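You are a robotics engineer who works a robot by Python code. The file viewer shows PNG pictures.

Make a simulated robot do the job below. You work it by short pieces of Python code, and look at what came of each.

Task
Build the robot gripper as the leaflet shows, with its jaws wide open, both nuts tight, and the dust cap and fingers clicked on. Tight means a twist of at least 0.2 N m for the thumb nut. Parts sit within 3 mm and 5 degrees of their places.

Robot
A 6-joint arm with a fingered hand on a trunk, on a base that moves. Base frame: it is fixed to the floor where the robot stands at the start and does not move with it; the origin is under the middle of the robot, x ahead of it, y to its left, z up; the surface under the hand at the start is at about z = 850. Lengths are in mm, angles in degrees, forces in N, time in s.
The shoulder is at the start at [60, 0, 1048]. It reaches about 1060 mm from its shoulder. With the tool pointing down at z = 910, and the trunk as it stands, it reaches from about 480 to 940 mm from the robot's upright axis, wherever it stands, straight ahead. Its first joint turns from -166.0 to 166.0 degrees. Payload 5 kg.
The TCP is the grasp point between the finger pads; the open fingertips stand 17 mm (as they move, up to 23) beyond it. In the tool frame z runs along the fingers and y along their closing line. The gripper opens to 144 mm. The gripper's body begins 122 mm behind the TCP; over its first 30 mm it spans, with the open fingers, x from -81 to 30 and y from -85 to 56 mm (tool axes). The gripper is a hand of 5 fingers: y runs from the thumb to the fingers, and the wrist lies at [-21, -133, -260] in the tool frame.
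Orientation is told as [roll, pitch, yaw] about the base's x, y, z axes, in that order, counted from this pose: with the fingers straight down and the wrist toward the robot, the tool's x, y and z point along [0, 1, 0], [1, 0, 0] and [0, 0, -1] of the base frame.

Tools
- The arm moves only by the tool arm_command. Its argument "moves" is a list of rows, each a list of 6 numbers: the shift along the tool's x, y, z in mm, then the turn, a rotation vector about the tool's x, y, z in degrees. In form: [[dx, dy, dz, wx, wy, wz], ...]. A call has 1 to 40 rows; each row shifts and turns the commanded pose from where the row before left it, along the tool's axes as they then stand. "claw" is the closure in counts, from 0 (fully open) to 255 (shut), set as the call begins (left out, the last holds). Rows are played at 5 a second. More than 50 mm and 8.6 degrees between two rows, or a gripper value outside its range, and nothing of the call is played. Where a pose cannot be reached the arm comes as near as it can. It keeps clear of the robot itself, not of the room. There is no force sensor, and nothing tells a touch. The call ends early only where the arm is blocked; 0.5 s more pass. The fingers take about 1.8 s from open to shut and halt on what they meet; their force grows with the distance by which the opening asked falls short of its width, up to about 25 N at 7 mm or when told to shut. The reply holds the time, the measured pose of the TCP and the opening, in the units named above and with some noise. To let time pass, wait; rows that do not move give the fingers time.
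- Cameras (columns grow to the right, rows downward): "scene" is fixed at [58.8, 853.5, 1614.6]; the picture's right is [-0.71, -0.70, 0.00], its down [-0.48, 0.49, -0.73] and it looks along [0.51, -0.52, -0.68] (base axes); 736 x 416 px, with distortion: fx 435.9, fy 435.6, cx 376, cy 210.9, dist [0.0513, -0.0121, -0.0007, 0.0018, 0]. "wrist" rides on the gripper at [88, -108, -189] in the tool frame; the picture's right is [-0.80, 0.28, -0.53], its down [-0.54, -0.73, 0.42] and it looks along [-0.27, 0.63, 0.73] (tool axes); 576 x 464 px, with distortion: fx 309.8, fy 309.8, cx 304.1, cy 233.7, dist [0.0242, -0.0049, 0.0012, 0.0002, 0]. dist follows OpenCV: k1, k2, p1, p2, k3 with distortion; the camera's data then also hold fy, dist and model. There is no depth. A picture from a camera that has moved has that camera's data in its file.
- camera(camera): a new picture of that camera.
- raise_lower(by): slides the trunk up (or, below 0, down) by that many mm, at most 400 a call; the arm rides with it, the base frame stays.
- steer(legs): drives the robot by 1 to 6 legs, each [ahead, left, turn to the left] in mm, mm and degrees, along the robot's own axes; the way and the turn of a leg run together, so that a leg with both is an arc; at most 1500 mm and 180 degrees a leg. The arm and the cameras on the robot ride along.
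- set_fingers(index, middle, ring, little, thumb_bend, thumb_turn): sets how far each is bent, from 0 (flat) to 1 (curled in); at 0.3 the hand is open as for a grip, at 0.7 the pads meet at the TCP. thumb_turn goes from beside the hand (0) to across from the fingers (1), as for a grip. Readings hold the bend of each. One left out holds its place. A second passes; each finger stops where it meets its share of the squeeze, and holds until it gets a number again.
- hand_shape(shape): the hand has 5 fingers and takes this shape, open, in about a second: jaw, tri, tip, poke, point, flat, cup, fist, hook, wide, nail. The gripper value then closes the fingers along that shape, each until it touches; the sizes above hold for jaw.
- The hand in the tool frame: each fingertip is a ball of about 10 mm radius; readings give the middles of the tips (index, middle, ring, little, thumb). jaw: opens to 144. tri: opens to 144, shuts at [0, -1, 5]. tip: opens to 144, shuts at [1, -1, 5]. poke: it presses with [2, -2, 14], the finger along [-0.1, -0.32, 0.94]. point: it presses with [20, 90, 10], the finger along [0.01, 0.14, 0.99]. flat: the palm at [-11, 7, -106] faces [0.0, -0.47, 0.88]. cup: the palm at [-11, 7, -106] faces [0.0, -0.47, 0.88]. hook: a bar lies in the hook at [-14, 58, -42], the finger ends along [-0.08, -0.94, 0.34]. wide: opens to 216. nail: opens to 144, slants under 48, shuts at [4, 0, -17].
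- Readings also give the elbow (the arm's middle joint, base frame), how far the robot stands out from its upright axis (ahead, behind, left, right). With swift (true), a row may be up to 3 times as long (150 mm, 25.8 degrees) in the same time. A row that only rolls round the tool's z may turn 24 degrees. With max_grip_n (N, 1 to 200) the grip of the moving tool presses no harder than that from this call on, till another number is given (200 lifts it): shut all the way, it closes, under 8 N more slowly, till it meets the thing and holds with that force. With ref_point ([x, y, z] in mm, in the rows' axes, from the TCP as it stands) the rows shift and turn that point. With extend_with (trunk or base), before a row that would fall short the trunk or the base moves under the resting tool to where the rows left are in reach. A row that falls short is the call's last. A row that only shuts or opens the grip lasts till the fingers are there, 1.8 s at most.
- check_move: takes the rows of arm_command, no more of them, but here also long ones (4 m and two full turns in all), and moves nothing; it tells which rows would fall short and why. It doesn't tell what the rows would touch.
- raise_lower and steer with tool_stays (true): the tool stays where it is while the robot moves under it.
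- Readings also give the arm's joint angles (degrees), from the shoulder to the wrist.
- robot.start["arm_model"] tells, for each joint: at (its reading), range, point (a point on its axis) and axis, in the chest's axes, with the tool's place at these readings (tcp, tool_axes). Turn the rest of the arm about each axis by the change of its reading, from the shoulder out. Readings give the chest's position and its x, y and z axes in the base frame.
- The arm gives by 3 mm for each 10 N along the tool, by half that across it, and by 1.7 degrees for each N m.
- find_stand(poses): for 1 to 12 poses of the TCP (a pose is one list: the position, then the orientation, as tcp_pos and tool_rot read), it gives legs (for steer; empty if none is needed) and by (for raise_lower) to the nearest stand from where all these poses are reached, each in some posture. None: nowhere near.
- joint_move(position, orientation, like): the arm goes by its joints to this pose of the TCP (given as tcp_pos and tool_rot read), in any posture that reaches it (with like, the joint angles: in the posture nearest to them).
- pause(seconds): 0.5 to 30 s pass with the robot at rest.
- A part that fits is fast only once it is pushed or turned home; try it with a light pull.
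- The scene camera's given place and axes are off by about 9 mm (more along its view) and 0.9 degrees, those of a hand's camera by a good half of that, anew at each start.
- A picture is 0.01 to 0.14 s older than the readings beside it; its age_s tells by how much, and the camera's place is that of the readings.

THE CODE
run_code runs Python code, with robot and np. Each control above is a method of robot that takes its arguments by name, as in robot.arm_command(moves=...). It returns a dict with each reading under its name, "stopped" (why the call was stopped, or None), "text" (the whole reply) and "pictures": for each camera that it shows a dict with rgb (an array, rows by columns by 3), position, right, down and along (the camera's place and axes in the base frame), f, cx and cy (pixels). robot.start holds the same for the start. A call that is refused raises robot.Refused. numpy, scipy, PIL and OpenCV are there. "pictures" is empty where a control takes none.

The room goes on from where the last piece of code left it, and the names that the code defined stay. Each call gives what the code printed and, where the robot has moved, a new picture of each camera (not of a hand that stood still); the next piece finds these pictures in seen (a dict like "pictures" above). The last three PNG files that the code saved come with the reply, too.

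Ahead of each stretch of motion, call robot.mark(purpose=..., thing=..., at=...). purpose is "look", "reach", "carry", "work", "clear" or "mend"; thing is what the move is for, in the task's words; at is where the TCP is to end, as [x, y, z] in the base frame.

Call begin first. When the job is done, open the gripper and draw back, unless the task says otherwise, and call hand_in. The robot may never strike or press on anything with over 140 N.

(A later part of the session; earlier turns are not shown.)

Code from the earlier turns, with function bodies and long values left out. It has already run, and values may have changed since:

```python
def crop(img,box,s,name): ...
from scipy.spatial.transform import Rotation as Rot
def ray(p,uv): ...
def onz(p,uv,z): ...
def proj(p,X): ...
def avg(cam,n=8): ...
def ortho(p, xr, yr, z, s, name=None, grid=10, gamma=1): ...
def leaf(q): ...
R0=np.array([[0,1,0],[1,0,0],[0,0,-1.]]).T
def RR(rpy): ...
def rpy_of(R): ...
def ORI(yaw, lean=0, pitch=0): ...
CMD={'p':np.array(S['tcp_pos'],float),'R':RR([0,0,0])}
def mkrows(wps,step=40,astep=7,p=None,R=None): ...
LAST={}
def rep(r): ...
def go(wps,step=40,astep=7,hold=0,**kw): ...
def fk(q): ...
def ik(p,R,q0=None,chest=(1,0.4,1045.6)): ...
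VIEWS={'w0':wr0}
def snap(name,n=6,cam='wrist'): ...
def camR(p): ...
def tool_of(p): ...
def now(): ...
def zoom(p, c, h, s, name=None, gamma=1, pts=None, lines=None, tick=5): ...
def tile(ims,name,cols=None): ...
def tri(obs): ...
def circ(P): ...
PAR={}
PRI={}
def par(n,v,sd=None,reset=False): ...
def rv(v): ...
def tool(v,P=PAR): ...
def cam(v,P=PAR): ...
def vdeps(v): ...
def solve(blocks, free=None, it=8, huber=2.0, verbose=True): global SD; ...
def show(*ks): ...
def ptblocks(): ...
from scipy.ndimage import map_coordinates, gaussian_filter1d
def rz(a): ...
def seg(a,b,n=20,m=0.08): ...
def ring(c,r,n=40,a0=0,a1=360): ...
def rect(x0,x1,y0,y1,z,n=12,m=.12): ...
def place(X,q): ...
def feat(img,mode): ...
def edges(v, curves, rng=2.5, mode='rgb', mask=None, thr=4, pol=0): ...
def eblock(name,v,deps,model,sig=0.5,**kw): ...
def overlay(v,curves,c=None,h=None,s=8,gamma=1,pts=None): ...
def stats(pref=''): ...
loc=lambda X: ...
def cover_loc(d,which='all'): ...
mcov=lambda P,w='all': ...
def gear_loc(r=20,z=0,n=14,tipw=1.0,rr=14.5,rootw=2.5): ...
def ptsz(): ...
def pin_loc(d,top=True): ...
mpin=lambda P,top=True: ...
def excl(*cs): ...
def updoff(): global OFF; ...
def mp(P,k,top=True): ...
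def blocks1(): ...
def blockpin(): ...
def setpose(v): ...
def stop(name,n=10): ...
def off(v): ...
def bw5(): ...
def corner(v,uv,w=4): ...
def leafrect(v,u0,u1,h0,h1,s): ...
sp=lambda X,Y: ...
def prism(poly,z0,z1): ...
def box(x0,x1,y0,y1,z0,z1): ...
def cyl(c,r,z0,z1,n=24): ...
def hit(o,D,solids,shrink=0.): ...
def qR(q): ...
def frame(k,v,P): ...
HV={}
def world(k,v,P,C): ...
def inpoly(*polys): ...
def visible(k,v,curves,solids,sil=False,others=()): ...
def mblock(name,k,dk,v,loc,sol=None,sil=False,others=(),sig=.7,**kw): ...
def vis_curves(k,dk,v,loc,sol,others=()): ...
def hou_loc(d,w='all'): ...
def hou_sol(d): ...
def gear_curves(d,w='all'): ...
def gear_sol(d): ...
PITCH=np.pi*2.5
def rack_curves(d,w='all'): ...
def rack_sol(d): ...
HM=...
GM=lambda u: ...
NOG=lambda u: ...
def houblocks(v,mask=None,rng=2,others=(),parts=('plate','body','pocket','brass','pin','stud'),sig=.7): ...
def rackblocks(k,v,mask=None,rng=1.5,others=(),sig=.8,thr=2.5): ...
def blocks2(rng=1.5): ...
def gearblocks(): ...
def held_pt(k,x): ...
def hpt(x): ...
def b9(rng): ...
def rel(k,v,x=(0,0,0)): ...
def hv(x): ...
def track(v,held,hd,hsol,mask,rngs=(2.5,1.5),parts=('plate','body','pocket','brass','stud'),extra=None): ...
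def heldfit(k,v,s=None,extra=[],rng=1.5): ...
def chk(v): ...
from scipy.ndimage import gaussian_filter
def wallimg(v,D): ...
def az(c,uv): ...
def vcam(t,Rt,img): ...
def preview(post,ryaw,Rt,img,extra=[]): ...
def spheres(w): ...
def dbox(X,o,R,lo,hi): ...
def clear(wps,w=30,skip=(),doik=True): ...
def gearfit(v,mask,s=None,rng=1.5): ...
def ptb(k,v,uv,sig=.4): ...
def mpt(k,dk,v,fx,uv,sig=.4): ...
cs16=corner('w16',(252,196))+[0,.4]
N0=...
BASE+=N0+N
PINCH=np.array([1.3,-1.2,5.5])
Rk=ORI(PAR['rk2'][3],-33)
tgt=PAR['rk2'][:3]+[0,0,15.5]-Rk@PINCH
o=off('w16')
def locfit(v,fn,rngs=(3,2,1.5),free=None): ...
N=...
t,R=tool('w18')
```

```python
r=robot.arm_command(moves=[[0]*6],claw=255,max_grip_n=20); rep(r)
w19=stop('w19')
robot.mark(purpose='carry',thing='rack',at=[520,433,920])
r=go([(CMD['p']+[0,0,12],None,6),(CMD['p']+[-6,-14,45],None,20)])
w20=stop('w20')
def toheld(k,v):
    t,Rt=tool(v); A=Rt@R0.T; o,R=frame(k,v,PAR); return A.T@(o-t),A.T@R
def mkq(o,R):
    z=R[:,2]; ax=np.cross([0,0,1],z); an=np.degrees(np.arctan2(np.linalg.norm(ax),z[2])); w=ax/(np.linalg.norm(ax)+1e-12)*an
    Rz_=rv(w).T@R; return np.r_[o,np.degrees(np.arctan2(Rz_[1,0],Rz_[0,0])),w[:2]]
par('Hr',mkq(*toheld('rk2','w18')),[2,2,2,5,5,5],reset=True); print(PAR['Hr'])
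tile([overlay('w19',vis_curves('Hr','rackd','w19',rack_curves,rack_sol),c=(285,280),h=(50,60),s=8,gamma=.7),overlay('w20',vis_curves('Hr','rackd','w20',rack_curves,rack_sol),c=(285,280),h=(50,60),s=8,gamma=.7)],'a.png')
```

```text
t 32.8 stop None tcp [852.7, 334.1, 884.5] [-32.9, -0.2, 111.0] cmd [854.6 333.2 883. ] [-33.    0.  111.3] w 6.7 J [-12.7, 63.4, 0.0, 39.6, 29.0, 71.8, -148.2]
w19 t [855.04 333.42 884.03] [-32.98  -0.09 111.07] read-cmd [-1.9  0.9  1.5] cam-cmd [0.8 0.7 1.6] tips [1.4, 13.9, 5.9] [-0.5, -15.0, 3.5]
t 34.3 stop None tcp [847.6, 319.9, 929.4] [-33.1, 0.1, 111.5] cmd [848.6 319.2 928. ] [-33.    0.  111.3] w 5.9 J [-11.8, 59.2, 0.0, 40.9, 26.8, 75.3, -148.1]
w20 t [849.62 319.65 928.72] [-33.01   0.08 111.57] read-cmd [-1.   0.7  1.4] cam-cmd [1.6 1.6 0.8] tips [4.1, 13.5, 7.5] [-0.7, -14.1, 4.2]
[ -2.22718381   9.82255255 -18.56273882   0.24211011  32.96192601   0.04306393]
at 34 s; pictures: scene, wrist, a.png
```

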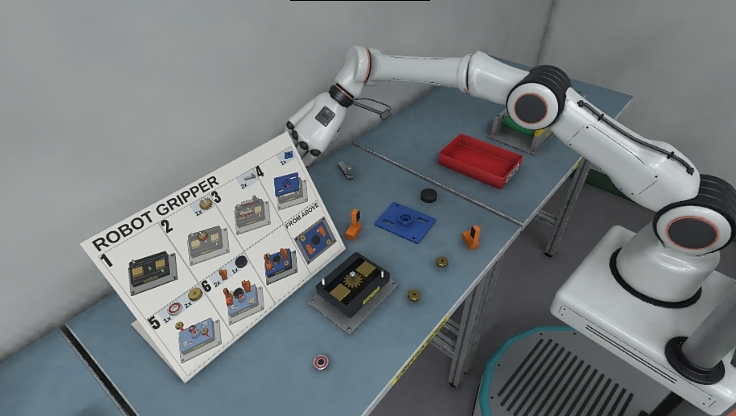

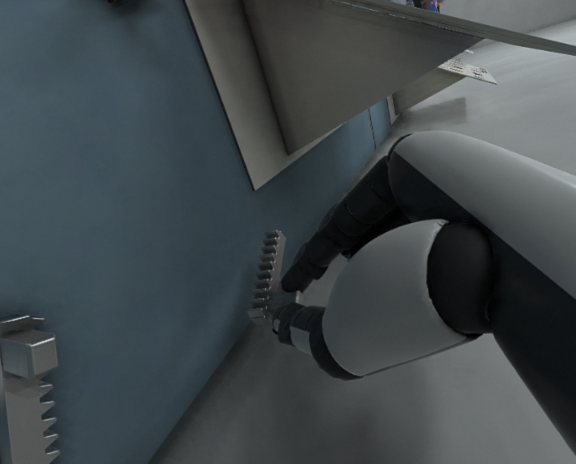

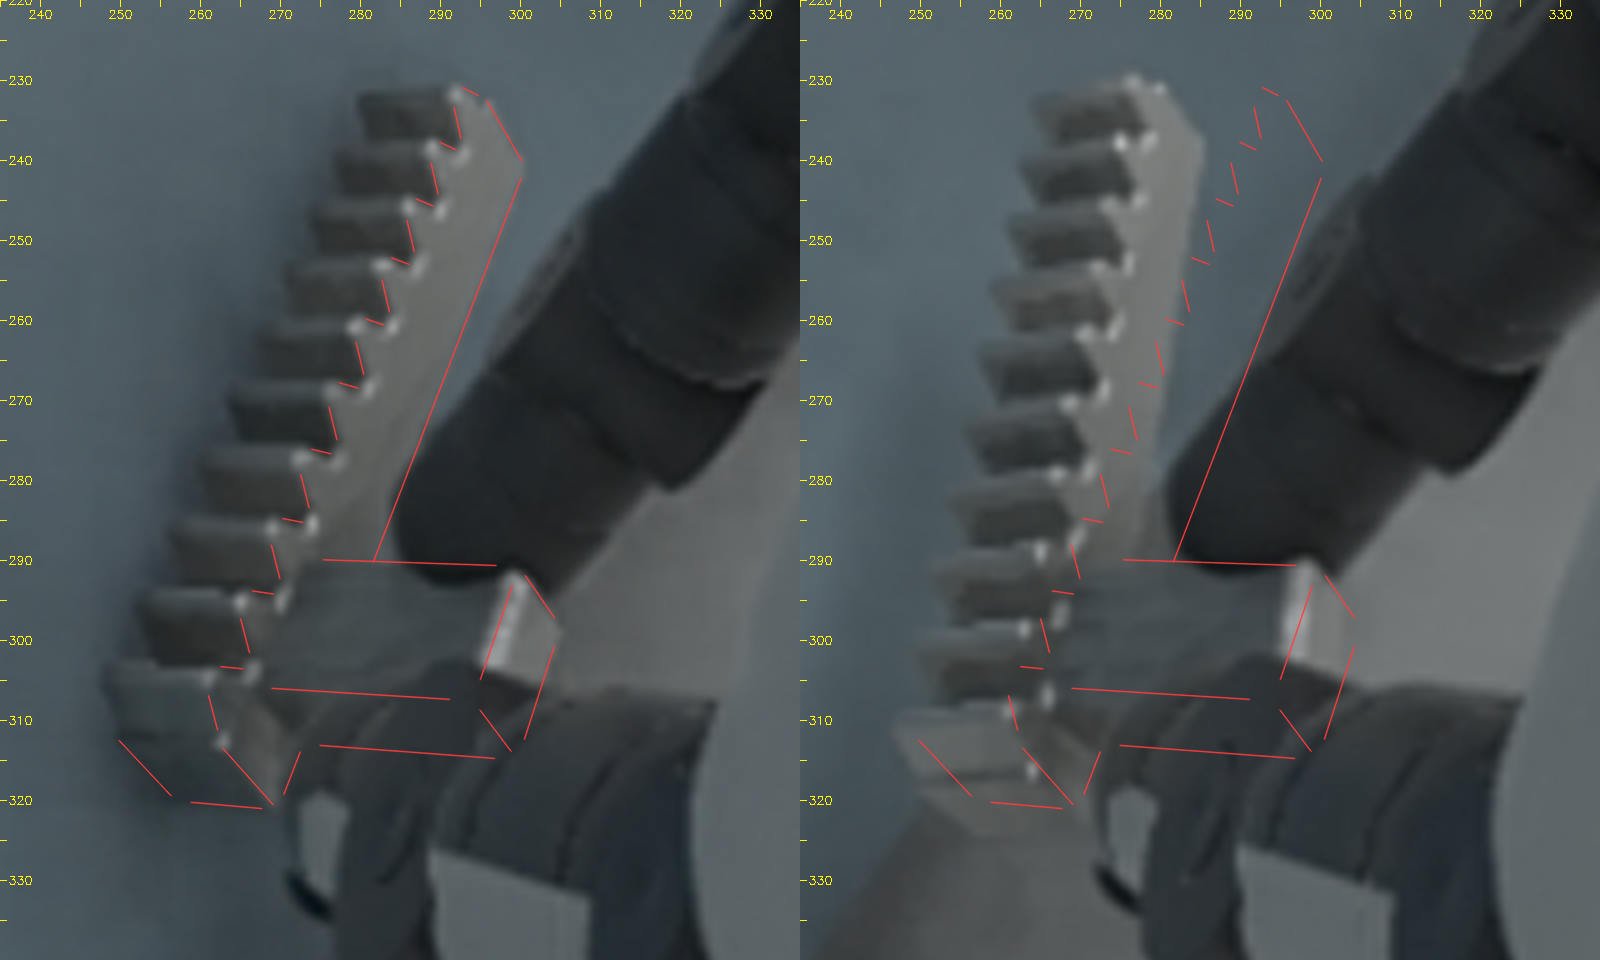

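```python
HM['w19']=inpoly([(281,282),(294,258),(335,195),(390,145),(576,100),(576,464),(480,345),(345,382),(276,345),(268,330),(270,310),(284,299),(305,304),(310,292),(290,296)])
HM['w20']=inpoly([(278,280),(292,256),(335,195),(390,145),(576,100),(576,464),(480,345),(345,382),(276,345),(268,330),(270,310),(284,299),(305,304),(310,292),(288,294)])
def hrack(k,v,mask,rng=1.5,sig=.6,others=()): return [mblock('H'+w,k,'rackd',v,lambda d,w=w:rack_curves(d,w),rack_sol,rng=rng,mask=mask,thr=2.5,sig=sig*(1.6 if w=='post' else 1),others=others) for w in('body','teeth','post')]
par('Hr19',PAR['Hr'].copy(),[2,2,2,3,3,3],reset=True)
for rng in(2,1.5): solve(hrack('Hr19','w19',HM['w19'],rng),free=['Hr19'],it=4,verbose=False)
show('Hr19')
d19=[(292,231.7),(289,238.3),(286,245.7),(282.8,253),(279.4,261),(276.5,269),(272.6,277),(269,286),(265,295.2),(261,304.5)]
d20=[(276.5,230),(275,237.7),(273.5,245.5),(272.2,253.2),(270.6,261.7),(268.7,270.3),(267,279.2),(265,289),(263,298.6),(261,309)]
c=cam('w19'); o,R=frame('Hr19','w19',PAR); D=ray(c,d19)@R; oc=R.T@(c['position']-o); DOT=oc+D*(-oc[2]/D[:,2])[:,None]; print(DOT.round(1)[[0,5,9]])
par('Hr',PAR['Hr19'].copy(),[3,3,3,15,10,15],reset=True)
def pinchc(k,k0):
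    # the grip point in the part stays near the fingertips
    g=qR(PAR[k0]).T@(R0@PINCH-PAR[k0][:3])
    return ('pc',[k],lambda P:(P[k][:3]+qR(P[k])@g-R0@PINCH)/1.0)
N0=[mpt('Hr','rackd','w20',lambda d,x=x:x,uv) for x,uv in zip(DOT,d20)]+[mpt('Hr','rackd','w20',lambda d:(d[0]+10*PITCH,d[1],0),(285.7,237.2)),mpt('Hr','rackd','w20',lambda d:(0,0,d[6]),(300.5,299.5),1),pinchc('Hr','Hr19')]
solve(N0,free=['Hr'],it=8); show('Hr')
for rng in(2,1.5): solve(N0[-1:]+hrack('Hr','w20',HM['w20'],rng),free=['Hr'],it=4,verbose=False)
show('Hr'); o,R=frame('Hr','w20',PAR); print(o,Rot.from_matrix(R).as_euler('ZYX',degrees=True))
tile([overlay('w20',vis_curves('Hr','rackd','w20',rack_curves,rack_sol),c=(285,280),h=(50,60),s=8,gamma=.7)],'a.png')
```

```text
Hr19 [ -3.04  10.16 -17.41  -0.03  32.78   0.24] +- [0.35 0.26 0.7  0.3  0.61 0.23]
[[61.5 10.6  0. ]
 [22.3 10.4  0. ]
 [-9.2 11.   0. ]]
cost 10.4
Hr [ -4.9   10.7  -17.54   9.39  31.47   9.57] +- [0.5  0.36 0.81 0.36 1.37 0.37]
Hr [ -5.    10.84 -17.38   9.13  32.1    9.98] +- [0.29 0.22 0.58 0.32 0.5  0.2 ]
[851.82162569 315.11931613 908.24594685] [117.93012619   9.54848658   0.46956508]
at 34 s; pictures: a.png
```

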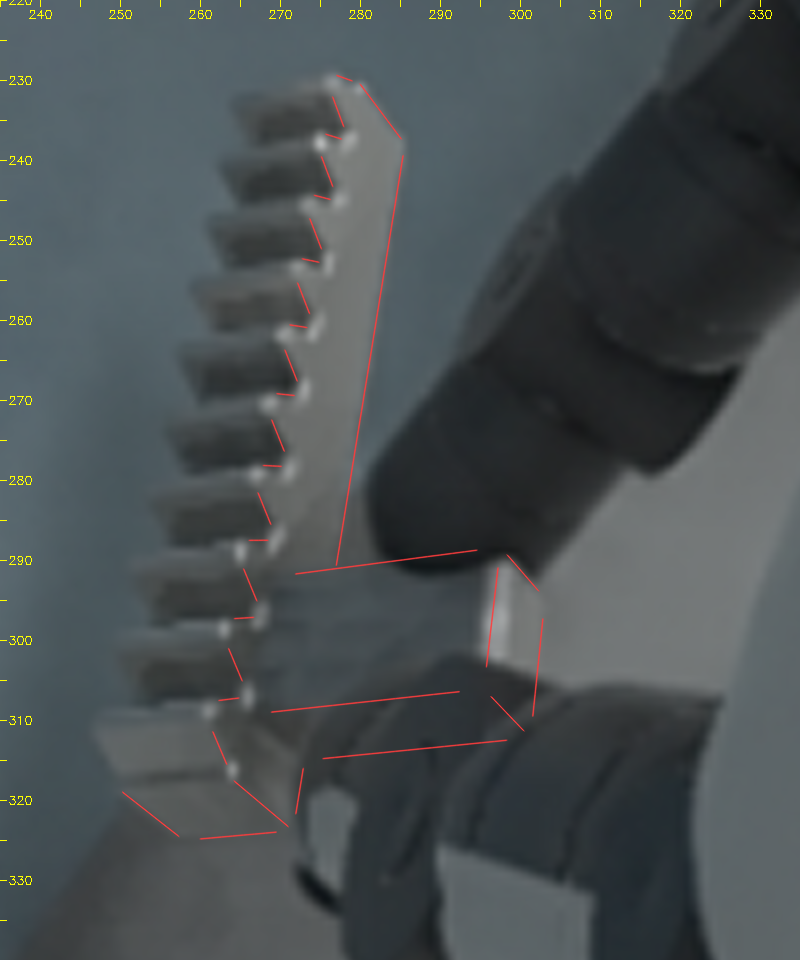

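```python
def handfor(k,o,Rw):
    q=PAR[k]; A=Rw@qR(q).T; return np.array(o)-A@q[:3],A@R0
Rh=rz(PAR['hou'][3]); RKF=Rh@rz(180)
tgt,Rt=handfor('Hr',hpt([41.8,26.5,12+16]),RKF); print(tgt,rpy_of(Rt))
wp=[((790,285,985),ORI(105,-33,-3)),((640,285,1000),ORI(97,-33,-7)),((535,400,980),Rt),(tgt,Rt,25)]
clear(wp,w=12)
r=go(wp,step=40,hold=1)
w21=stop('w21'); s21=snap('s21',10,'scene'); HV['s21']='w21'
tile([overlay('w21',vis_curves('Hr','rackd','w21',rack_curves,rack_sol)+vis_curves('hou','houd','w21',hou_loc,hou_sol),c=(250,275),h=(100,110),s=5,gamma=.7),overlay('s21',vis_curves('Hr','rackd','s21',rack_curves,rack_sol),c=(348,265),h=(38,45),s=12,gamma=.7)],'a.png')
```

```text
[520.40712359 434.55651464 949.4475711 ] [-32.41190657  -9.46138409  87.74836677]
{'leaf': (67, 0, [595.0, 334.0, 991.0]), 'fA': (52, 3, [595.0, 334.0, 991.0]), 'fB': (128, 19, [565.0, 367.0, 986.0]), 'hou': (29, 3, [520.0, 435.0, 949.0]), 'wall': (59, 8, [834.0, 311.0, 942.0]), 'table': (73, 3, [834.0, 311.0, 942.0])} ikerr 0.0
qmin [ -39.    4.    0.   49.   30.   17. -162.] qmax [ -10.   54.    0.  122.  103.   72. -146.] maxstep [ 3.  5.  0.  7. 11.  4.  8.]
t 37.7 stop None tcp [518.9, 433.6, 954.8] [-32.1, -9.2, 87.7] cmd [520.4 434.6 949.4] [-32.4  -9.5  87.7] w 6.5 J [-38.9, 7.7, 0.0, 122.0, 99.5, 17.1, -158.7]
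w21 t [521.14 433.57 952.16] [-32.2   -9.23  87.71] read-cmd [-1.5 -1.   5.4] cam-cmd [ 1.3 -1.1  2.8] tips [2.4, 13.7, 5.6] [4.1, -15.2, 4.3]
at 38 s; pictures: scene, wrist, a.png
```

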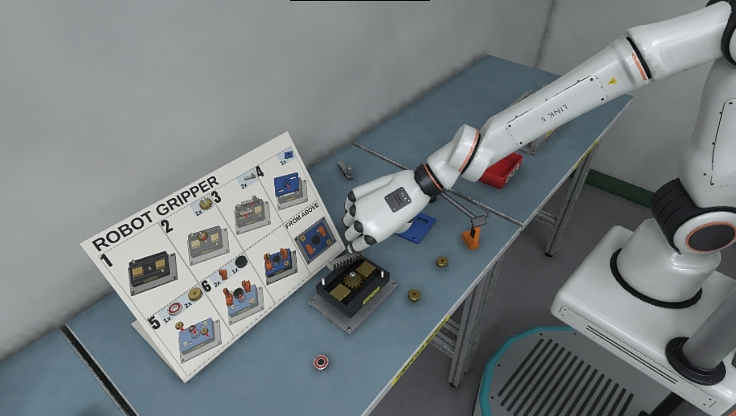

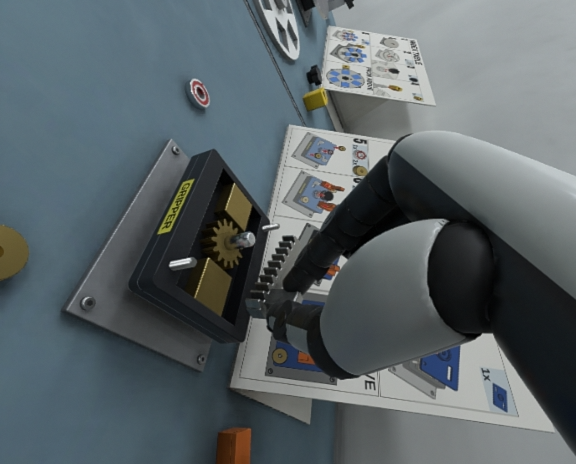

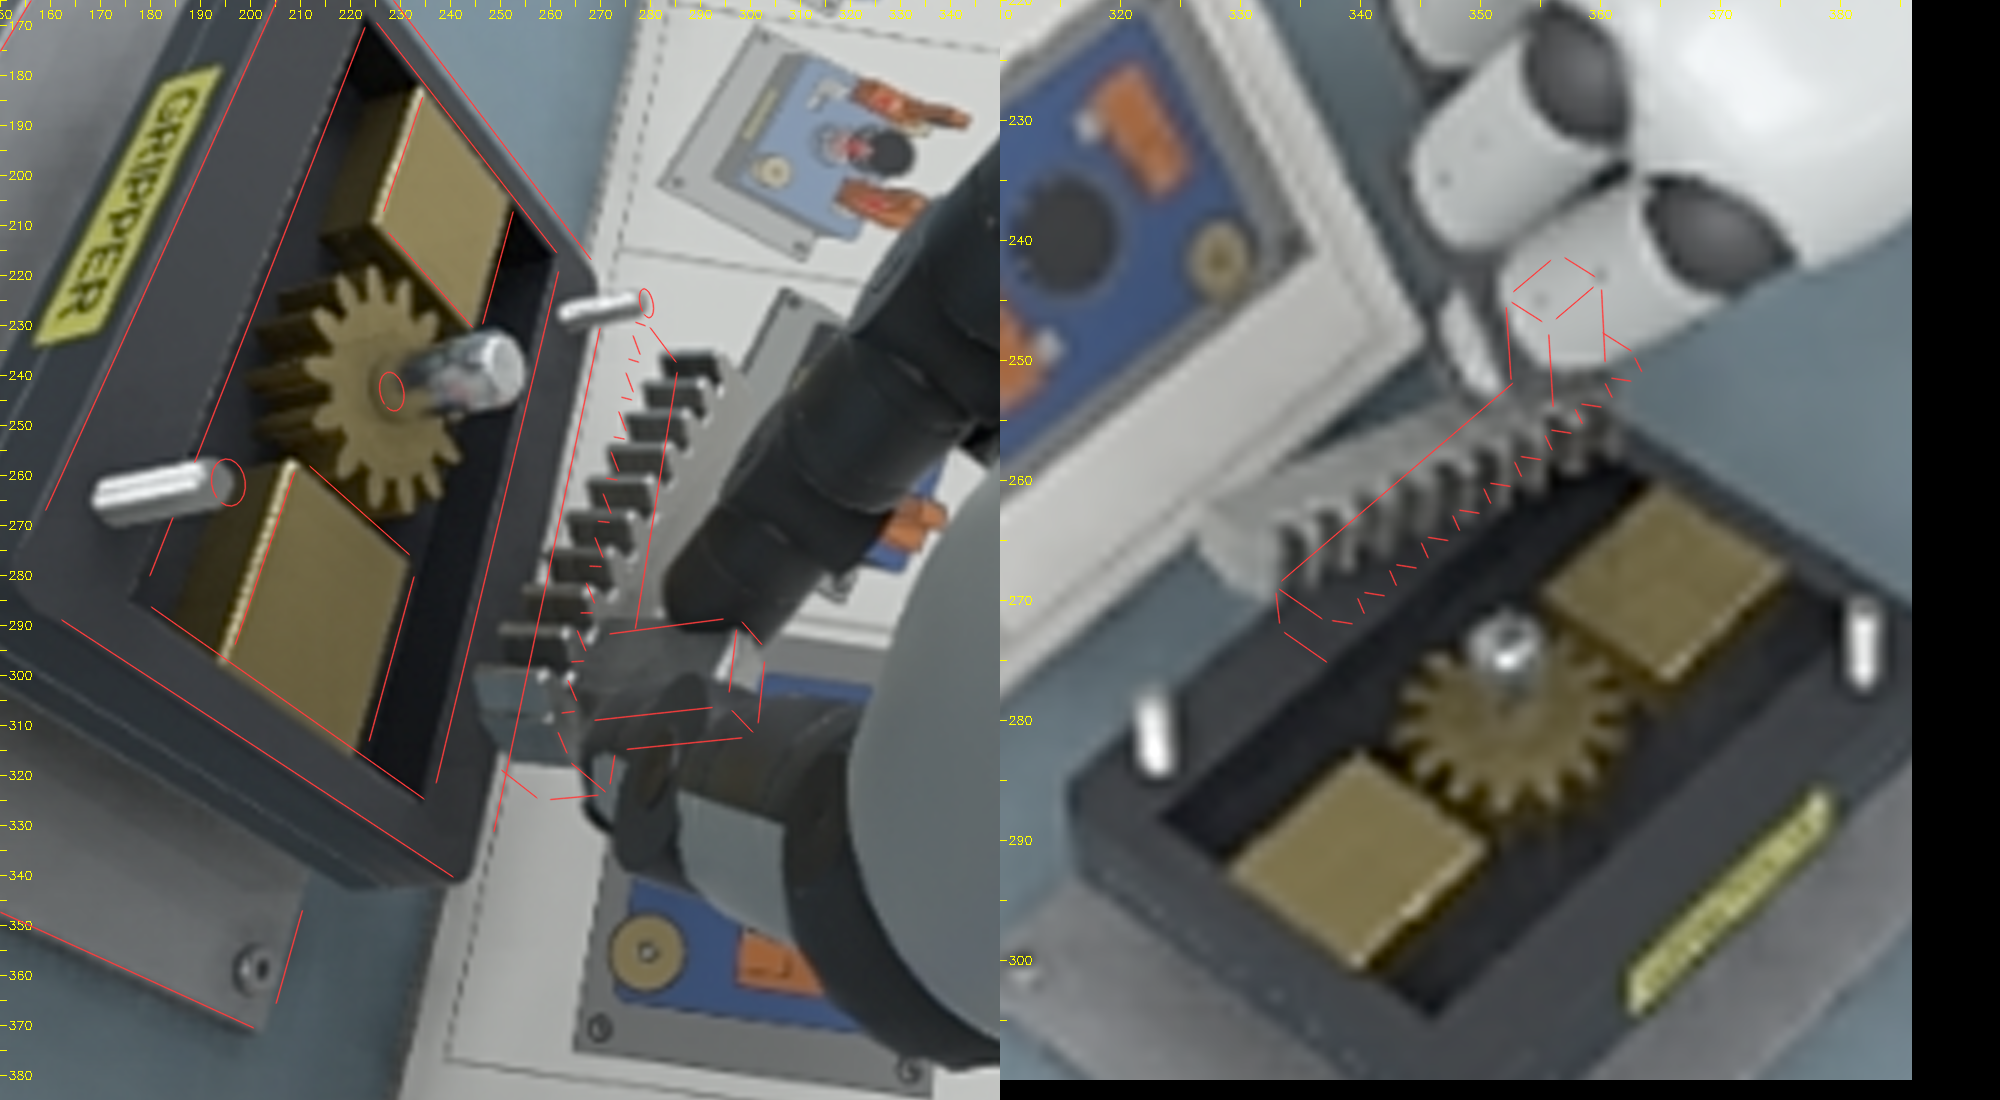

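```python
HM['w21']=inpoly([(280,280),(292,256),(335,195),(390,145),(576,100),(576,464),(480,345),(345,382),(272,345),(263,330),(266,308),(282,296),(305,302),(310,292),(288,294)])
d21=[(293.2,236.3),(289.8,242),(286.2,248.3),(282.6,254.6),(279.2,261.5),(275.2,268.3),(271.3,275.6),(267.3,283.5),(263.3,291.7),(258.6,300.3)]
par('Hr',PAR['Hr19'].copy(),[3,3,3,15,10,15],reset=True)
N0=[mpt('Hr','rackd','w21',lambda d,x=x:x,uv) for x,uv in zip(DOT,d21)]+[pinchc('Hr','Hr19')]
solve(N0,free=['Hr'],it=8); show('Hr')
GS=[('gear',gear_sol(PAR['geard']))]
def hb(v,rng,mask,held=None):
    oth=GS+([(held,rack_sol(PAR['rackd']))] if held else [])
    return houblocks(v,mask,rng,oth,('plate','body','pocket','brass','stud'))
for rng in(4,3,2,1.5): N1=hb('w21',rng,HM['w21'],'Hr'); solve(N1,free=['d_w21'],it=4,verbose=False)
for rng in(2,1.5): N2=hrack('Hr','w21',HM['w21'],rng); solve(N0[-1:]+N2,free=['Hr'],it=4,verbose=False)
show('Hr'); print(off('w21'))
def relr(k,v,flip):
    o,R=frame(k,v,PAR); Rh=rz(PAR['hou'][3]); L=Rh.T@(o-PAR['hou'][:3]); Rr=Rh.T@R
    e=Rot.from_matrix(rz(180*flip).T@Rr).as_euler('ZYX',degrees=True)
    print('post',L.round(2),'far',(L+Rr@[65,0,0]).round(2),'yaw,pitch(nose down),roll',e.round(2)); return L,e
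relr('Hr','w21',1)
tile([overlay('w21',vis_curves('Hr','rackd','w21',rack_curves,rack_sol)+vis_curves('hou','houd','w21',hou_loc,hou_sol),c=(250,275),h=(80,80),s=6,gamma=.7),overlay('s21',vis_curves('Hr','rackd','s21',rack_curves,rack_sol),c=(348,262),h=(28,25),s=16,gamma=.7)],'a.png')
```

```text
cost 9.7
Hr [ -2.99  12.5  -17.53  -7.44  33.04   1.33] +- [0.74 0.83 0.89 0.52 4.54 0.55]
Hr [ -2.38  12.41 -18.1   -7.93  34.53   0.35] +- [0.33 0.25 0.66 0.38 0.74 0.24]
[ 1.14718814 -0.93678351  4.282815  ]
post [40.04 26.9  31.28] far [-22.22  42.98  40.76] yaw,pitch(nose down),roll [-14.48  -8.39   3.43]
at 38 s; pictures: a.png
```

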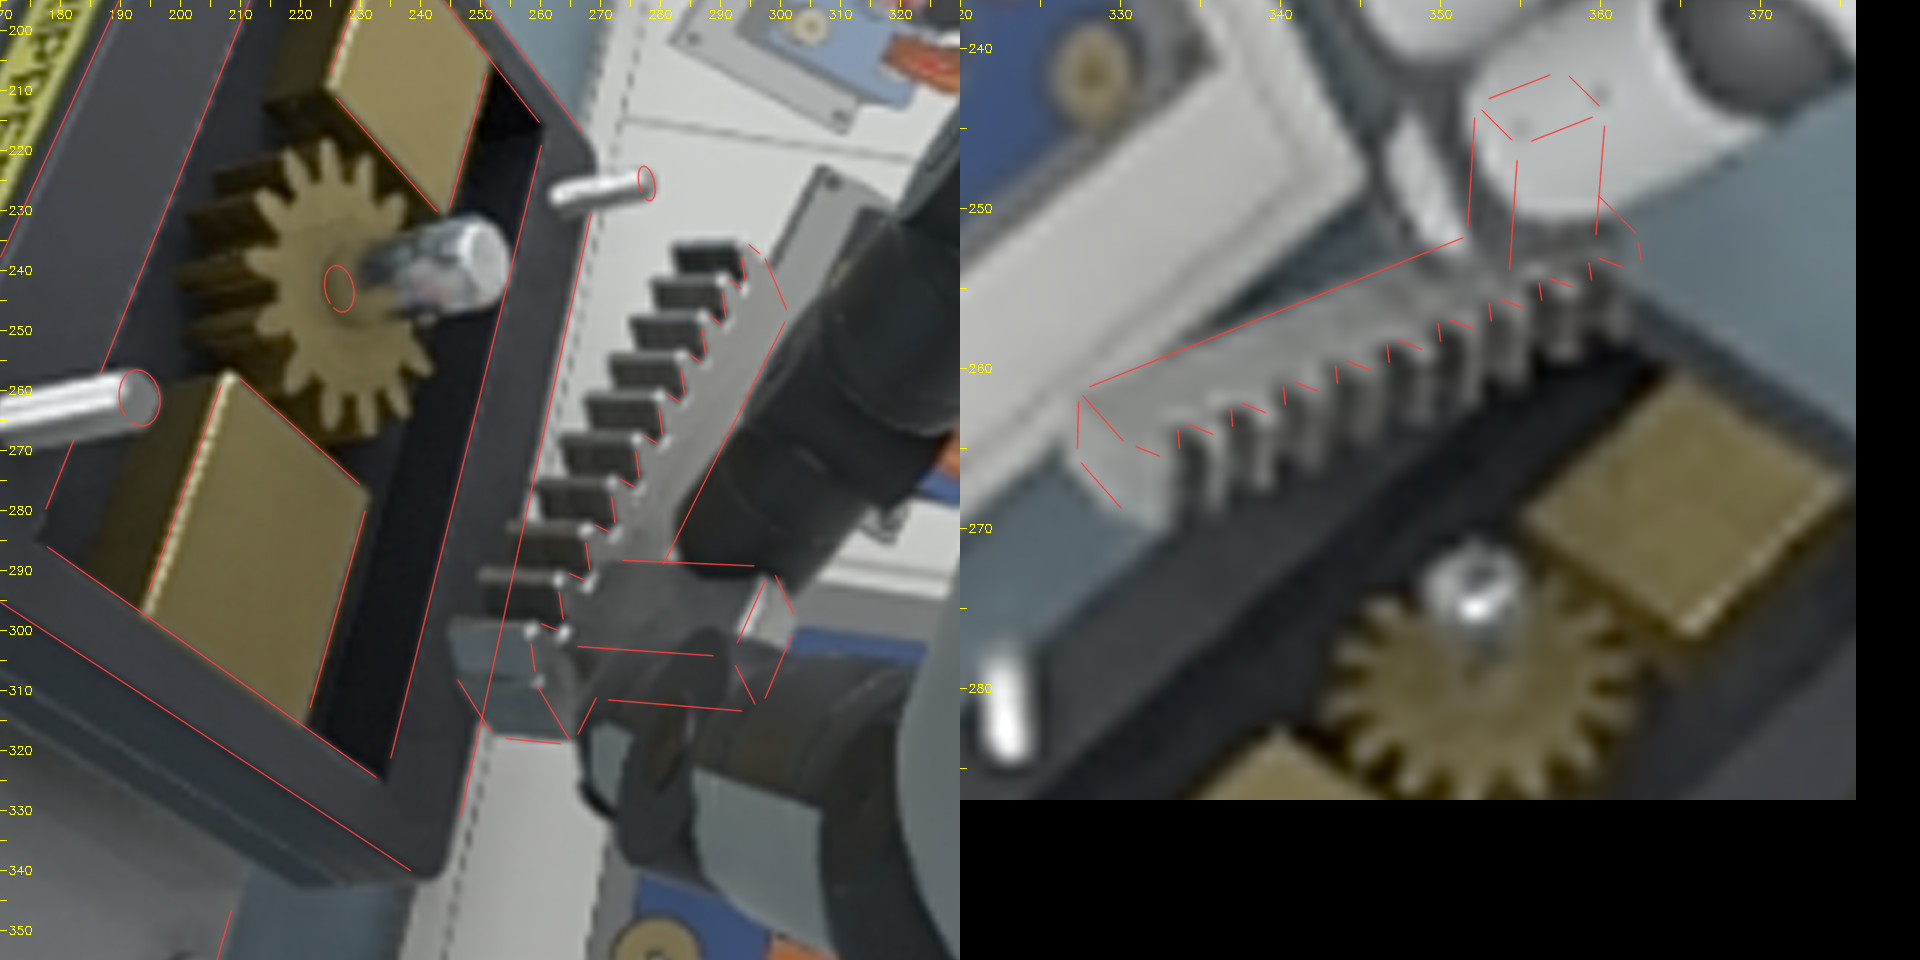

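```python
BASE+=N1
tgt,Rt=handfor('Hr',hpt([41.8,26.5,12+8]),RKF); print(tgt,rpy_of(Rt)); o=off('w21')*[1,1,.5]
wp=[(tgt-o+[0,0,6],Rt),(tgt-o,Rt)]
clear(wp+[(tgt-[0,0,20],Rt)],w=12)
r=go(wp,astep=4,hold=2)
def racklook(v,flip,k='Hr',mask=None,pic=True,s=None):
    stop(v); mask=mask or HM['w21']; HM[v]=mask
    for rng in(3,2,1.5): N1=hb(v,rng,mask,k); solve(N1,free=['d_'+v],it=4,verbose=False)
    PRI[k]=(PAR[k].copy(),np.array([1.5,1.5,1.5,5,3,5]))
    for rng in(3,2,1.5): N2=hrack(k,v,mask,rng,others=[('hou',hou_sol(PAR['houd']))]+GS); solve([pinchc(k,GR0)]+N2,free=[k],it=4,verbose=False)
    show(k); print('off',off(v).round(2)); out=relr(k,v,flip)
    if pic:
        sv='s'+v[1:]; snap(sv,8,'scene'); HV[sv]=v; oth=[('hou',hou_sol(PAR['houd']))]
        C=vis_curves(k,'rackd',v,rack_curves,rack_sol,oth); cc=proj(cam(sv),frame(k,v,PAR)[0]+frame(k,v,PAR)[1]@[26,0,0])
        tile([overlay(v,C+vis_curves('hou','houd',v,hou_loc,hou_sol,[(k,rack_sol(PAR['rackd']))]),c=(272,275),h=(55,60),s=8,gamma=.6),overlay(sv,vis_curves(k,'rackd',sv,rack_curves,rack_sol,oth),c=cc,h=(28,28),s=16,gamma=.6)],'a.png')
    return out
GR0='Hr19'
L,e=racklook('w22',1)
```

```text
[520.00330191 435.18956559 942.38051628] [-34.53072658  -0.32855714 102.15153187]
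{'leaf': (74, 3, [520.0, 435.0, 922.0]), 'fA': (78, 3, [520.0, 435.0, 922.0]), 'fB': (102, 19, [520.0, 435.0, 922.0]), 'hou': (5, 3, [520.0, 435.0, 922.0]), 'wall': (353, 8, [520.0, 435.0, 948.0]), 'table': (53, 3, [520.0, 435.0, 922.0])} ikerr 0.0
qmin [ -38.    9.    0.  117.   64.   19. -153.] qmax [ -37.   13.    0.  120.   88.   25. -143.] maxstep [ 1.  2.  0.  2. 13.  3.  6.]
t 39.4 stop None tcp [517.9, 438.2, 942.7] [-34.4, -0.3, 102.4] cmd [518.9 436.1 940.2] [-34.5  -0.3 102.2] w 6.6 J [-37.6, 10.6, 0.0, 116.9, 66.0, 25.1, -145.1]
w22 t [519.74 436.53 941.72] [-34.52  -0.24 102.28] read-cmd [-1.   2.1  2.5] cam-cmd [1.2 0.  2. ] tips [2.4, 13.7, 5.6] [2.6, -13.7, 4.5]
Hr [ -3.51  10.87 -17.73  -2.58  31.42   4.37] +- [0.29 0.23 0.58 0.45 0.71 0.25]
off [0.6  1.43 2.94]
post [40.42 27.35 21.99] far [-24.27  22.64  17.73] yaw,pitch(nose down),roll [ 4.16  3.75 -3.33]
at 39 s; pictures: scene, wrist, a.png
```

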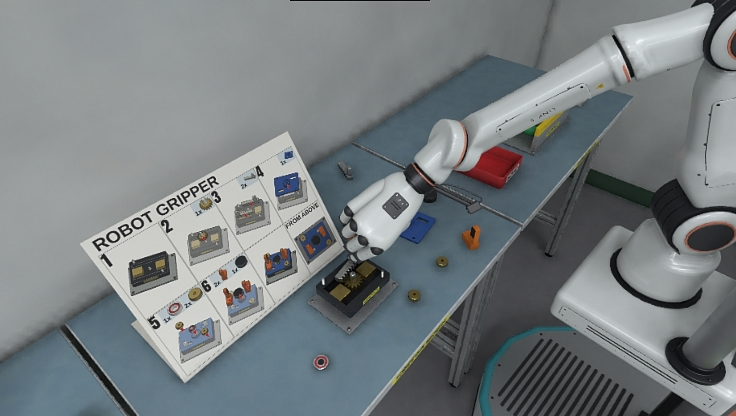

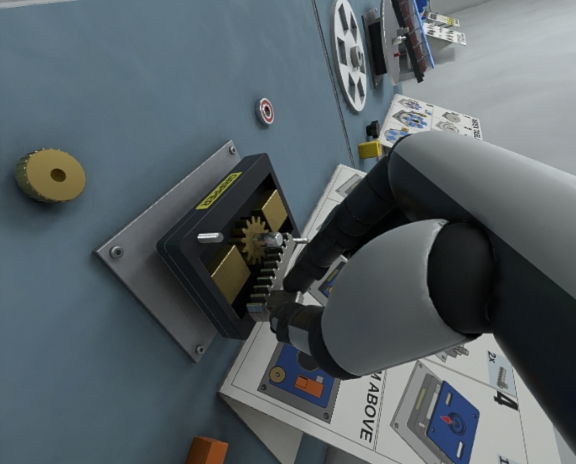

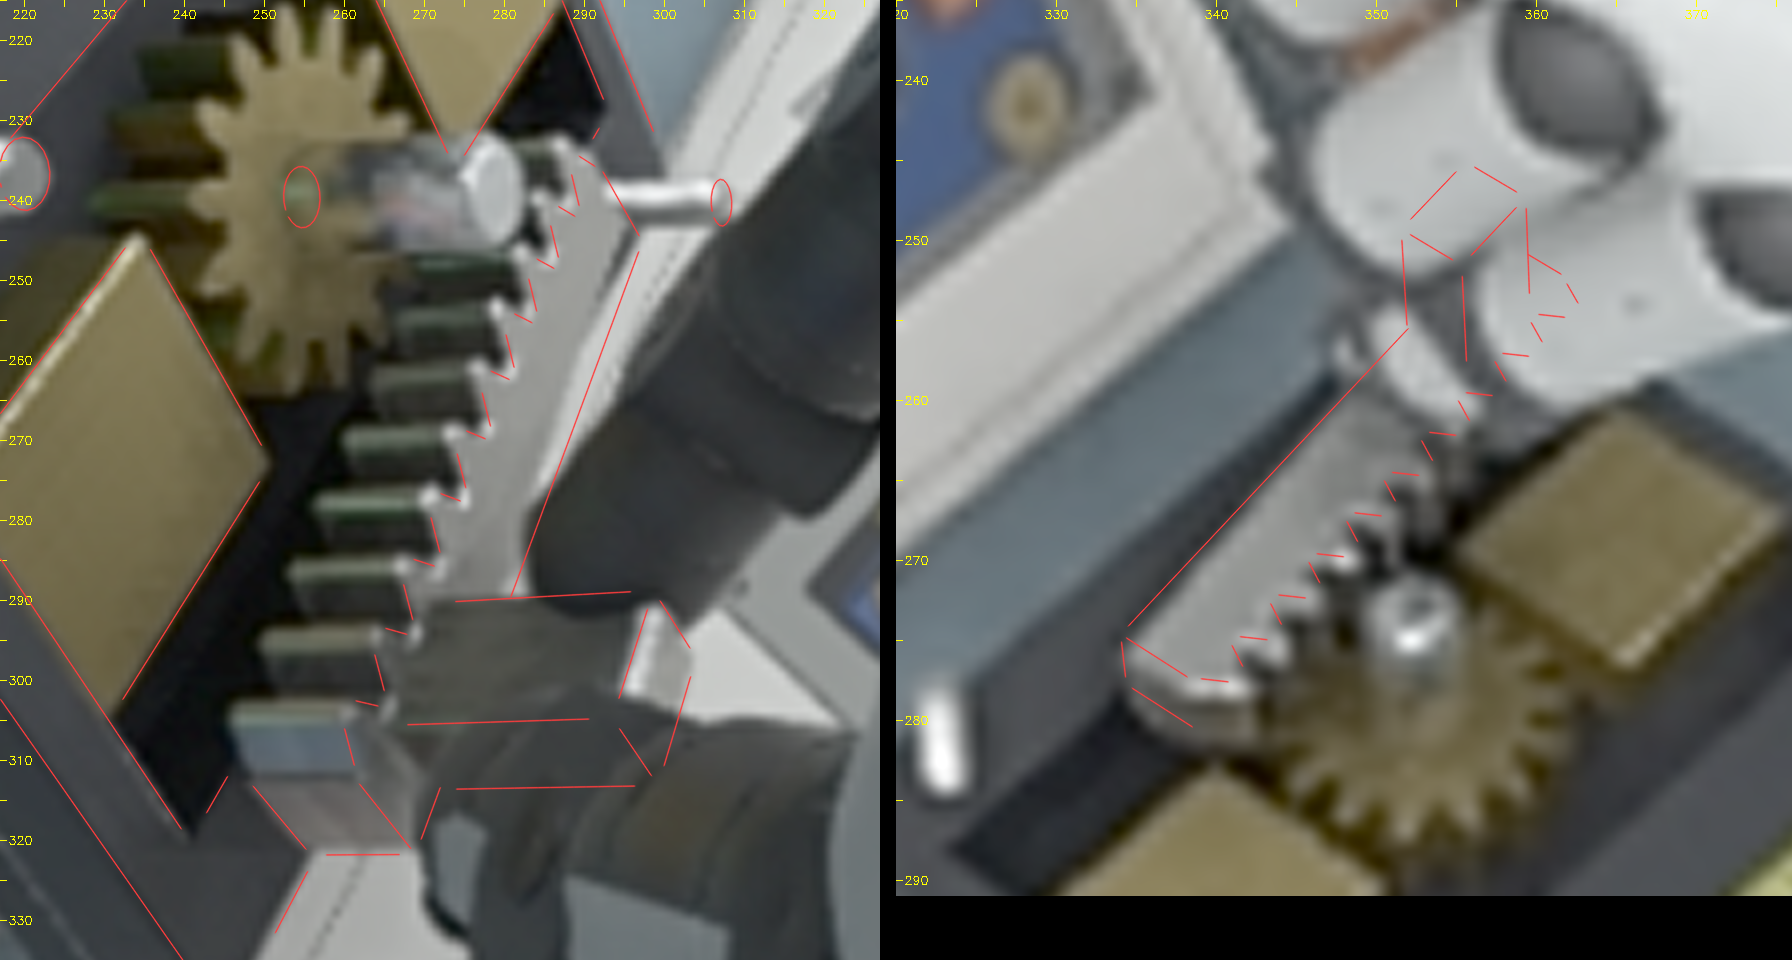

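```python
d22=[(287,233.2),(284.5,239.8),(281.8,246.7),(279,253.7),(276.3,261.2),(273.4,269),(270.5,277.2),(267.4,285.7),(264,294.5),(260.5,303.8)]
N0=[mpt('Hr','rackd','w22',lambda d,x=x:x,uv) for x,uv in zip(DOT,d22)]+[pinchc('Hr','Hr19')]
PRI['Hr']=(PAR['Hr'].copy(),np.array([1.5,1.5,1.5,10,2,10]))
solve(N0,free=['Hr'],it=8)
for rng in(1.2,1.2): solve(N0[-1:]+hrack('Hr','w22',HM['w21'],rng,others=GS),free=['Hr'],it=4,verbose=False)
show('Hr'); relr('Hr','w22',1); print(rel('gear','w22'))
print(Rot.from_matrix(qR(PAR['Hr'])@qR(PAR['Hr19']).T).as_rotvec(degrees=True))
N=gearfit('w22',lambda u:u[0]<262 or u[1]<231); solve(N,free=['gear'],it=4); print(rel('gear','w22'))
tgt,Rt=handfor('Hr19',hpt([41.8,26.5,12+8]),RKF); print(tgt,rpy_of(Rt))
```

```text
cost 4.5
Hr [ -3.63  11.24 -17.28  -0.67  32.98   4.88] +- [0.29 0.23 0.57 0.33 0.58 0.2 ]
post [40.62 26.82 22.15] far [-23.84  20.07  17.19] yaw,pitch(nose down),roll [ 5.98  4.37 -1.66]
(array([-0.2 ,  0.04,  0.42]), array([88.77,  0.  ,  0.  ]))
[0.19091113 4.74143359 0.75315626]
cost 54.9
(array([ 0.11,  0.08, -0.09]), array([88.83,  0.  ,  0.  ]))
[519.41749514 435.87703431 940.57349745] [-32.77875513  -0.22408293  94.21362735]
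at 39 s; pictures: none, as the robot has not moved
```

```python
def dots(v,k):
    # snap the tooth highlights to local maxima
    c=cam(v); g=gaussian_filter(c['rgb'].astype(float).mean(2),.6); out=[]
    for x,uv in zip(DOT,proj(c,world(k,v,PAR,[DOT])[0])):
        out.append(uv)
    return out
def rsearch(k,v,mask,others,axes=((0,0,1),(0,1,0)),span=(12,6),stepd=1.5):
    # coarse search over swivel about the grip, scored by gradient across the model's edges
    c=cam(v); g=c['rgb'].astype(float).mean(2); gx=gaussian_filter(g,.8,order=(0,1)); gy=gaussian_filter(g,.8,order=(1,0))
    C=rack_curves(PAR['rackd'],'teeth')+rack_curves(PAR['rackd'],'body')[:3]; ok=visible(k,v,C,rack_sol(PAR['rackd']),False,others)
    X=np.concatenate(C); T=np.concatenate([np.gradient(x,axis=0) for x in C]); uv=proj(c,world(k,v,PAR,[X])[0]); ok&=np.array([mask(u) for u in uv]); wgt=np.r_[np.ones(100),np.ones(len(X)-100)*.35][ok]; X,T=X[ok],T[ok]
    q0=PAR[k].copy(); R_=qR(q0); P0=R0@PINCH; t,Rt=tool(v); A=Rt@R0.T; best=(-1,)
    for a in np.arange(-span[0],span[0]+.1,stepd):
        for b in np.arange(-span[1],span[1]+.1,stepd):
            D=rv(np.array(axes[0])*a+np.array(axes[1])*b); o=P0+D@(q0[:3]-P0); Rn=D@R_
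            Xw=(X@Rn.T+o)@A.T+t; u=proj(c,Xw); tt=proj(c,Xw+T@Rn.T@A.T*.1)-u; tt/=np.linalg.norm(tt,axis=1,keepdims=True)+1e-9
            for du in((0,0),(1,0),(-1,0),(0,1),(0,-1)):
                uu=(u+du)[:,::-1].T; s=np.minimum(abs(map_coordinates(gx,uu,order=1)*tt[:,1]-map_coordinates(gy,uu,order=1)*tt[:,0]),12)@wgt
                if s>best[0]: best=(s,a,b,mkq(o,Rn))
    PAR[k]=best[3]; print('search',best[1:3])
def racklook(v,flip,k='Hr',mask=None,pic=True,new=True):
    if new: stop(v)
    mask=mask or HM['w21']; HM[v]=mask
    for rng in(3,2,1.5): N1=hb(v,rng,mask,k); solve(N1,free=['d_'+v],it=4,verbose=False)
    oth=[('hou',hou_sol(PAR['houd']))]+GS
    rsearch(k,v,mask,GS)
    PRI[k]=(PAR[k].copy(),np.array([1.5,1.5,1.5,5,2,5]))
    for rng in(1.6,1.3,1.2): N2=hrack(k,v,mask,rng,others=oth); solve([pinchc(k,GR0)]+N2,free=[k],it=4,verbose=False)
    show(k); print('off',off(v).round(2)); out=relr(k,v,flip)
    if pic:
        sv='s'+v[1:]; snap(sv,8,'scene'); HV[sv]=v; oth=[('hou',hou_sol(PAR['houd']))]
        C=vis_curves(k,'rackd',v,rack_curves,rack_sol,oth); cc=proj(cam(sv),frame(k,v,PAR)[0]+frame(k,v,PAR)[1]@[26,0,0])
        tile([overlay(v,C+vis_curves('hou','houd',v,hou_loc,hou_sol,[(k,rack_sol(PAR['rackd']))]),c=(275,275),h=(42,52),s=8,gamma=.6),overlay(sv,vis_curves(k,'rackd',sv,rack_curves,rack_sol,oth),c=cc,h=(24,26),s=16,gamma=.6)],'a.png')
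    return out
def aim(k,v,o,Rw,gain=1):
    # new commanded pose that carries the held part from where view v shows it to (o,Rw)
    t,Rt=tool(v); tgt,Rn=handfor(k,o,Rw); D=Rn@Rt.T; pc,Rc=VIEWS[v]['cmd']
    return pc+(tgt-t), D@Rc
p,R=aim('Hr','w22',hpt([41.9,26.6,12+3.5]),RKF); print(p,rpy_of(R))
r=go([(p,R,1.5)],astep=1.5,hold=2)
L,e=racklook('w23',1)
```

```text
[519.80749029 433.4164138  933.81371133] [-33.02035899  -4.75500483  96.04312745]
t 41.1 stop None tcp [518.3, 433.1, 935.2] [-32.9, -4.7, 95.9] cmd [519.8 433.4 933.8] [-33.   -4.8  96. ] w 6.1 J [-37.4, 10.4, 0.0, 119.6, 81.8, 22.4, -152.6]
w23 t [520.26 433.12 935.02] [-32.96  -4.61  95.85] read-cmd [-1.5 -0.3  1.4] cam-cmd [0.5 0.3 2.2] tips [1.2, 14.4, 5.8] [1.8, -15.0, 4.2]
search (np.float64(-3.0), np.float64(-1.5))
Hr [ -3.42  10.86 -17.4   -3.25  33.08   2.4 ] +- [0.28 0.22 0.56 0.35 0.63 0.2 ]
off [0.93 0.58 2.86]
post [42.57 27.24 15.54] far [-22.33  29.7   18.16] yaw,pitch(nose down),roll [-2.18 -2.31  0.22]
at 41 s; pictures: scene, wrist, a.png
```

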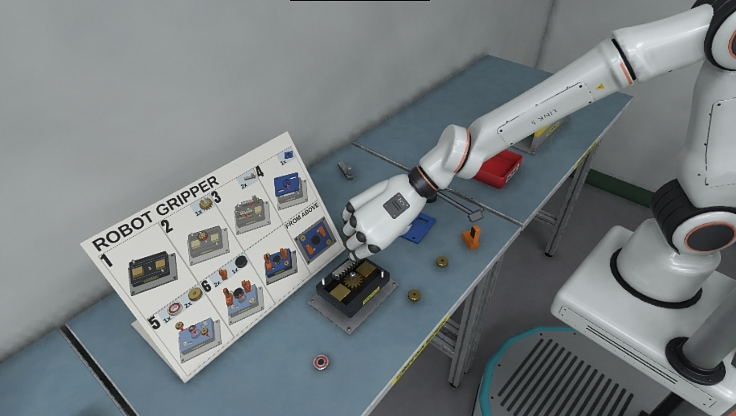

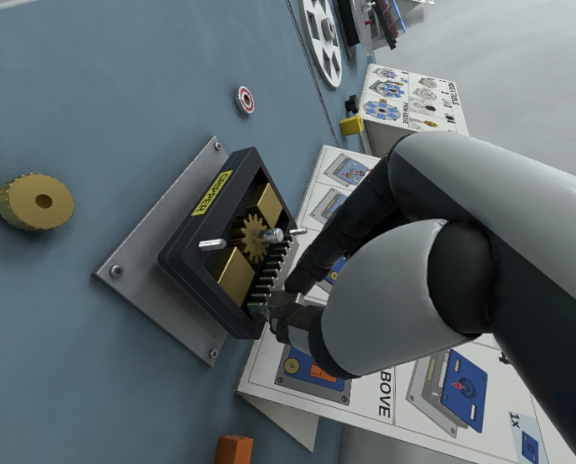

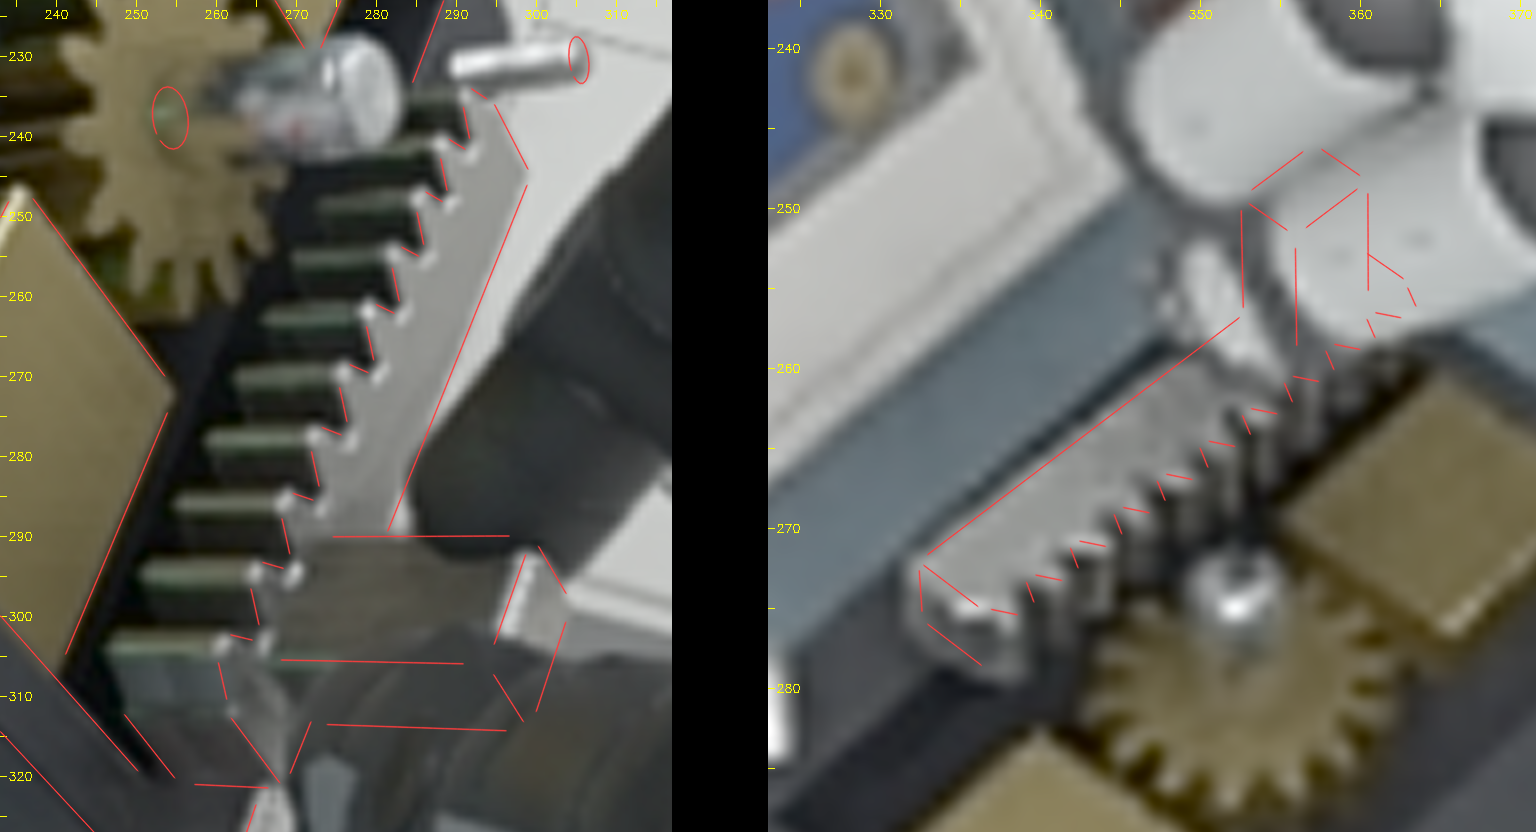

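```python
def withscene(k,v,flip,smask):
    sv='s'+v[1:]; oth=[('hou',hou_sol(PAR['houd']))]+GS
    for it in range(2):
        N2=hrack(k,v,HM[v],1.2,others=oth); N3=[mblock('Hs'+w,k,'rackd',sv,lambda d,w=w:rack_curves(d,w),rack_sol,rng=1.2,mask=smask,thr=3,sig=.4,others=oth) for w in('body','teeth')]
        solve([pinchc(k,GR0)]+N2+N3,free=[k],it=4,verbose=False)
    show(k); return relr(k,v,flip)
withscene('Hr','w23',1,lambda u:u[0]<349 or u[1]>262)
```

```text
Hr [ -2.02   9.97 -20.14  -2.77  33.46   1.84] +- [0.11 0.15 0.24 0.29 0.61 0.18]
post [40.96 29.43 13.85] far [-23.94  31.16  17.06] yaw,pitch(nose down),roll [-1.53 -2.83  0.6 ]
at 41 s; pictures: none, as the robot has not moved
```

```python
par('Hr18',[-2.2,9.7,-19.0,0,32.9,0.1],[2,2,.01,3,3,3],reset=True)
for rng in(2,1.5): solve(hrack('Hr18','w19',HM['w19'],rng),free=['Hr18'],it=4,verbose=False)
show('Hr18'); GR0='Hr18'
def pinchc(k,k0,sd=.4):
    g=qR(PAR[k0]).T@(R0@PINCH-PAR[k0][:3]); tp=np.array(LAST['r']['fingertips']); m=(tp[0]+tp[4])/2-TIP0
    return ('pc',[k],lambda P:(P[k][:3]+qR(P[k])@g-R0@(PINCH+m))/np.array([sd*2,sd*2,sd]))
TIP0=np.array([.45,-.55,4.7])
L,e=racklook('w23',1,pic=False,new=False)
p,R=aim('Hr','w23',hpt([41.9,26.6,12-1.5]),RKF)
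D=Rot.from_matrix(R@CMD['R'].T).as_rotvec(degrees=True); R=rv(D*.72)@CMD['R']; print(p-CMD['p'],D)
r=go([(p+[0,0,2.5],R,1.5),(p,R,1.3)],astep=1,hold=2)
L,e=racklook('w24',1)
```

```text
Hr18 [ -2.23   9.59 -19.     0.39  32.83  -0.21] +- [0.07 0.13 0.01 0.27 0.59 0.14]
search (np.float64(0.0), np.float64(0.0))
Hr [ -2.7   10.41 -18.92  -2.93  33.77   2.  ] +- [0.19 0.17 0.35 0.33 0.6  0.17]
off [0.93 0.58 2.86]
post [41.73 28.41 14.57] far [-23.17  30.37  17.58] yaw,pitch(nose down),roll [-1.73 -2.65  0.91]
[-2.23200484  0.62353767 -4.16207106] [-2.5991041  -1.05522258  1.70515825]
t 42.6 stop None tcp [516.4, 434.5, 932.0] [-33.6, -3.0, 97.4] cmd [517.6 434.  929.7] [-33.6  -2.8  97.3] w 6.1 J [-37.9, 10.7, 0.0, 119.3, 78.7, 22.0, -151.1]
w24 t [518.43 433.59 931.33] [-33.54  -2.97  97.43] read-cmd [-1.2  0.5  2.3] cam-cmd [ 1.3 -0.9  2.7] tips [0.7, 13.4, 6.2] [1.0, -15.2, 3.8]
search (np.float64(1.5), np.float64(0.0))
Hr [ -2.54  10.02 -19.09  -2.42  32.79   2.05] +- [0.22 0.2  0.37 0.37 0.71 0.18]
off [0.7  1.13 3.32]
post [40.77 26.71 11.01] far [-24.22  26.37  12.18] yaw,pitch(nose down),roll [ 0.3  -1.04 -0.72]
at 43 s; pictures: scene, wrist, a.png
```

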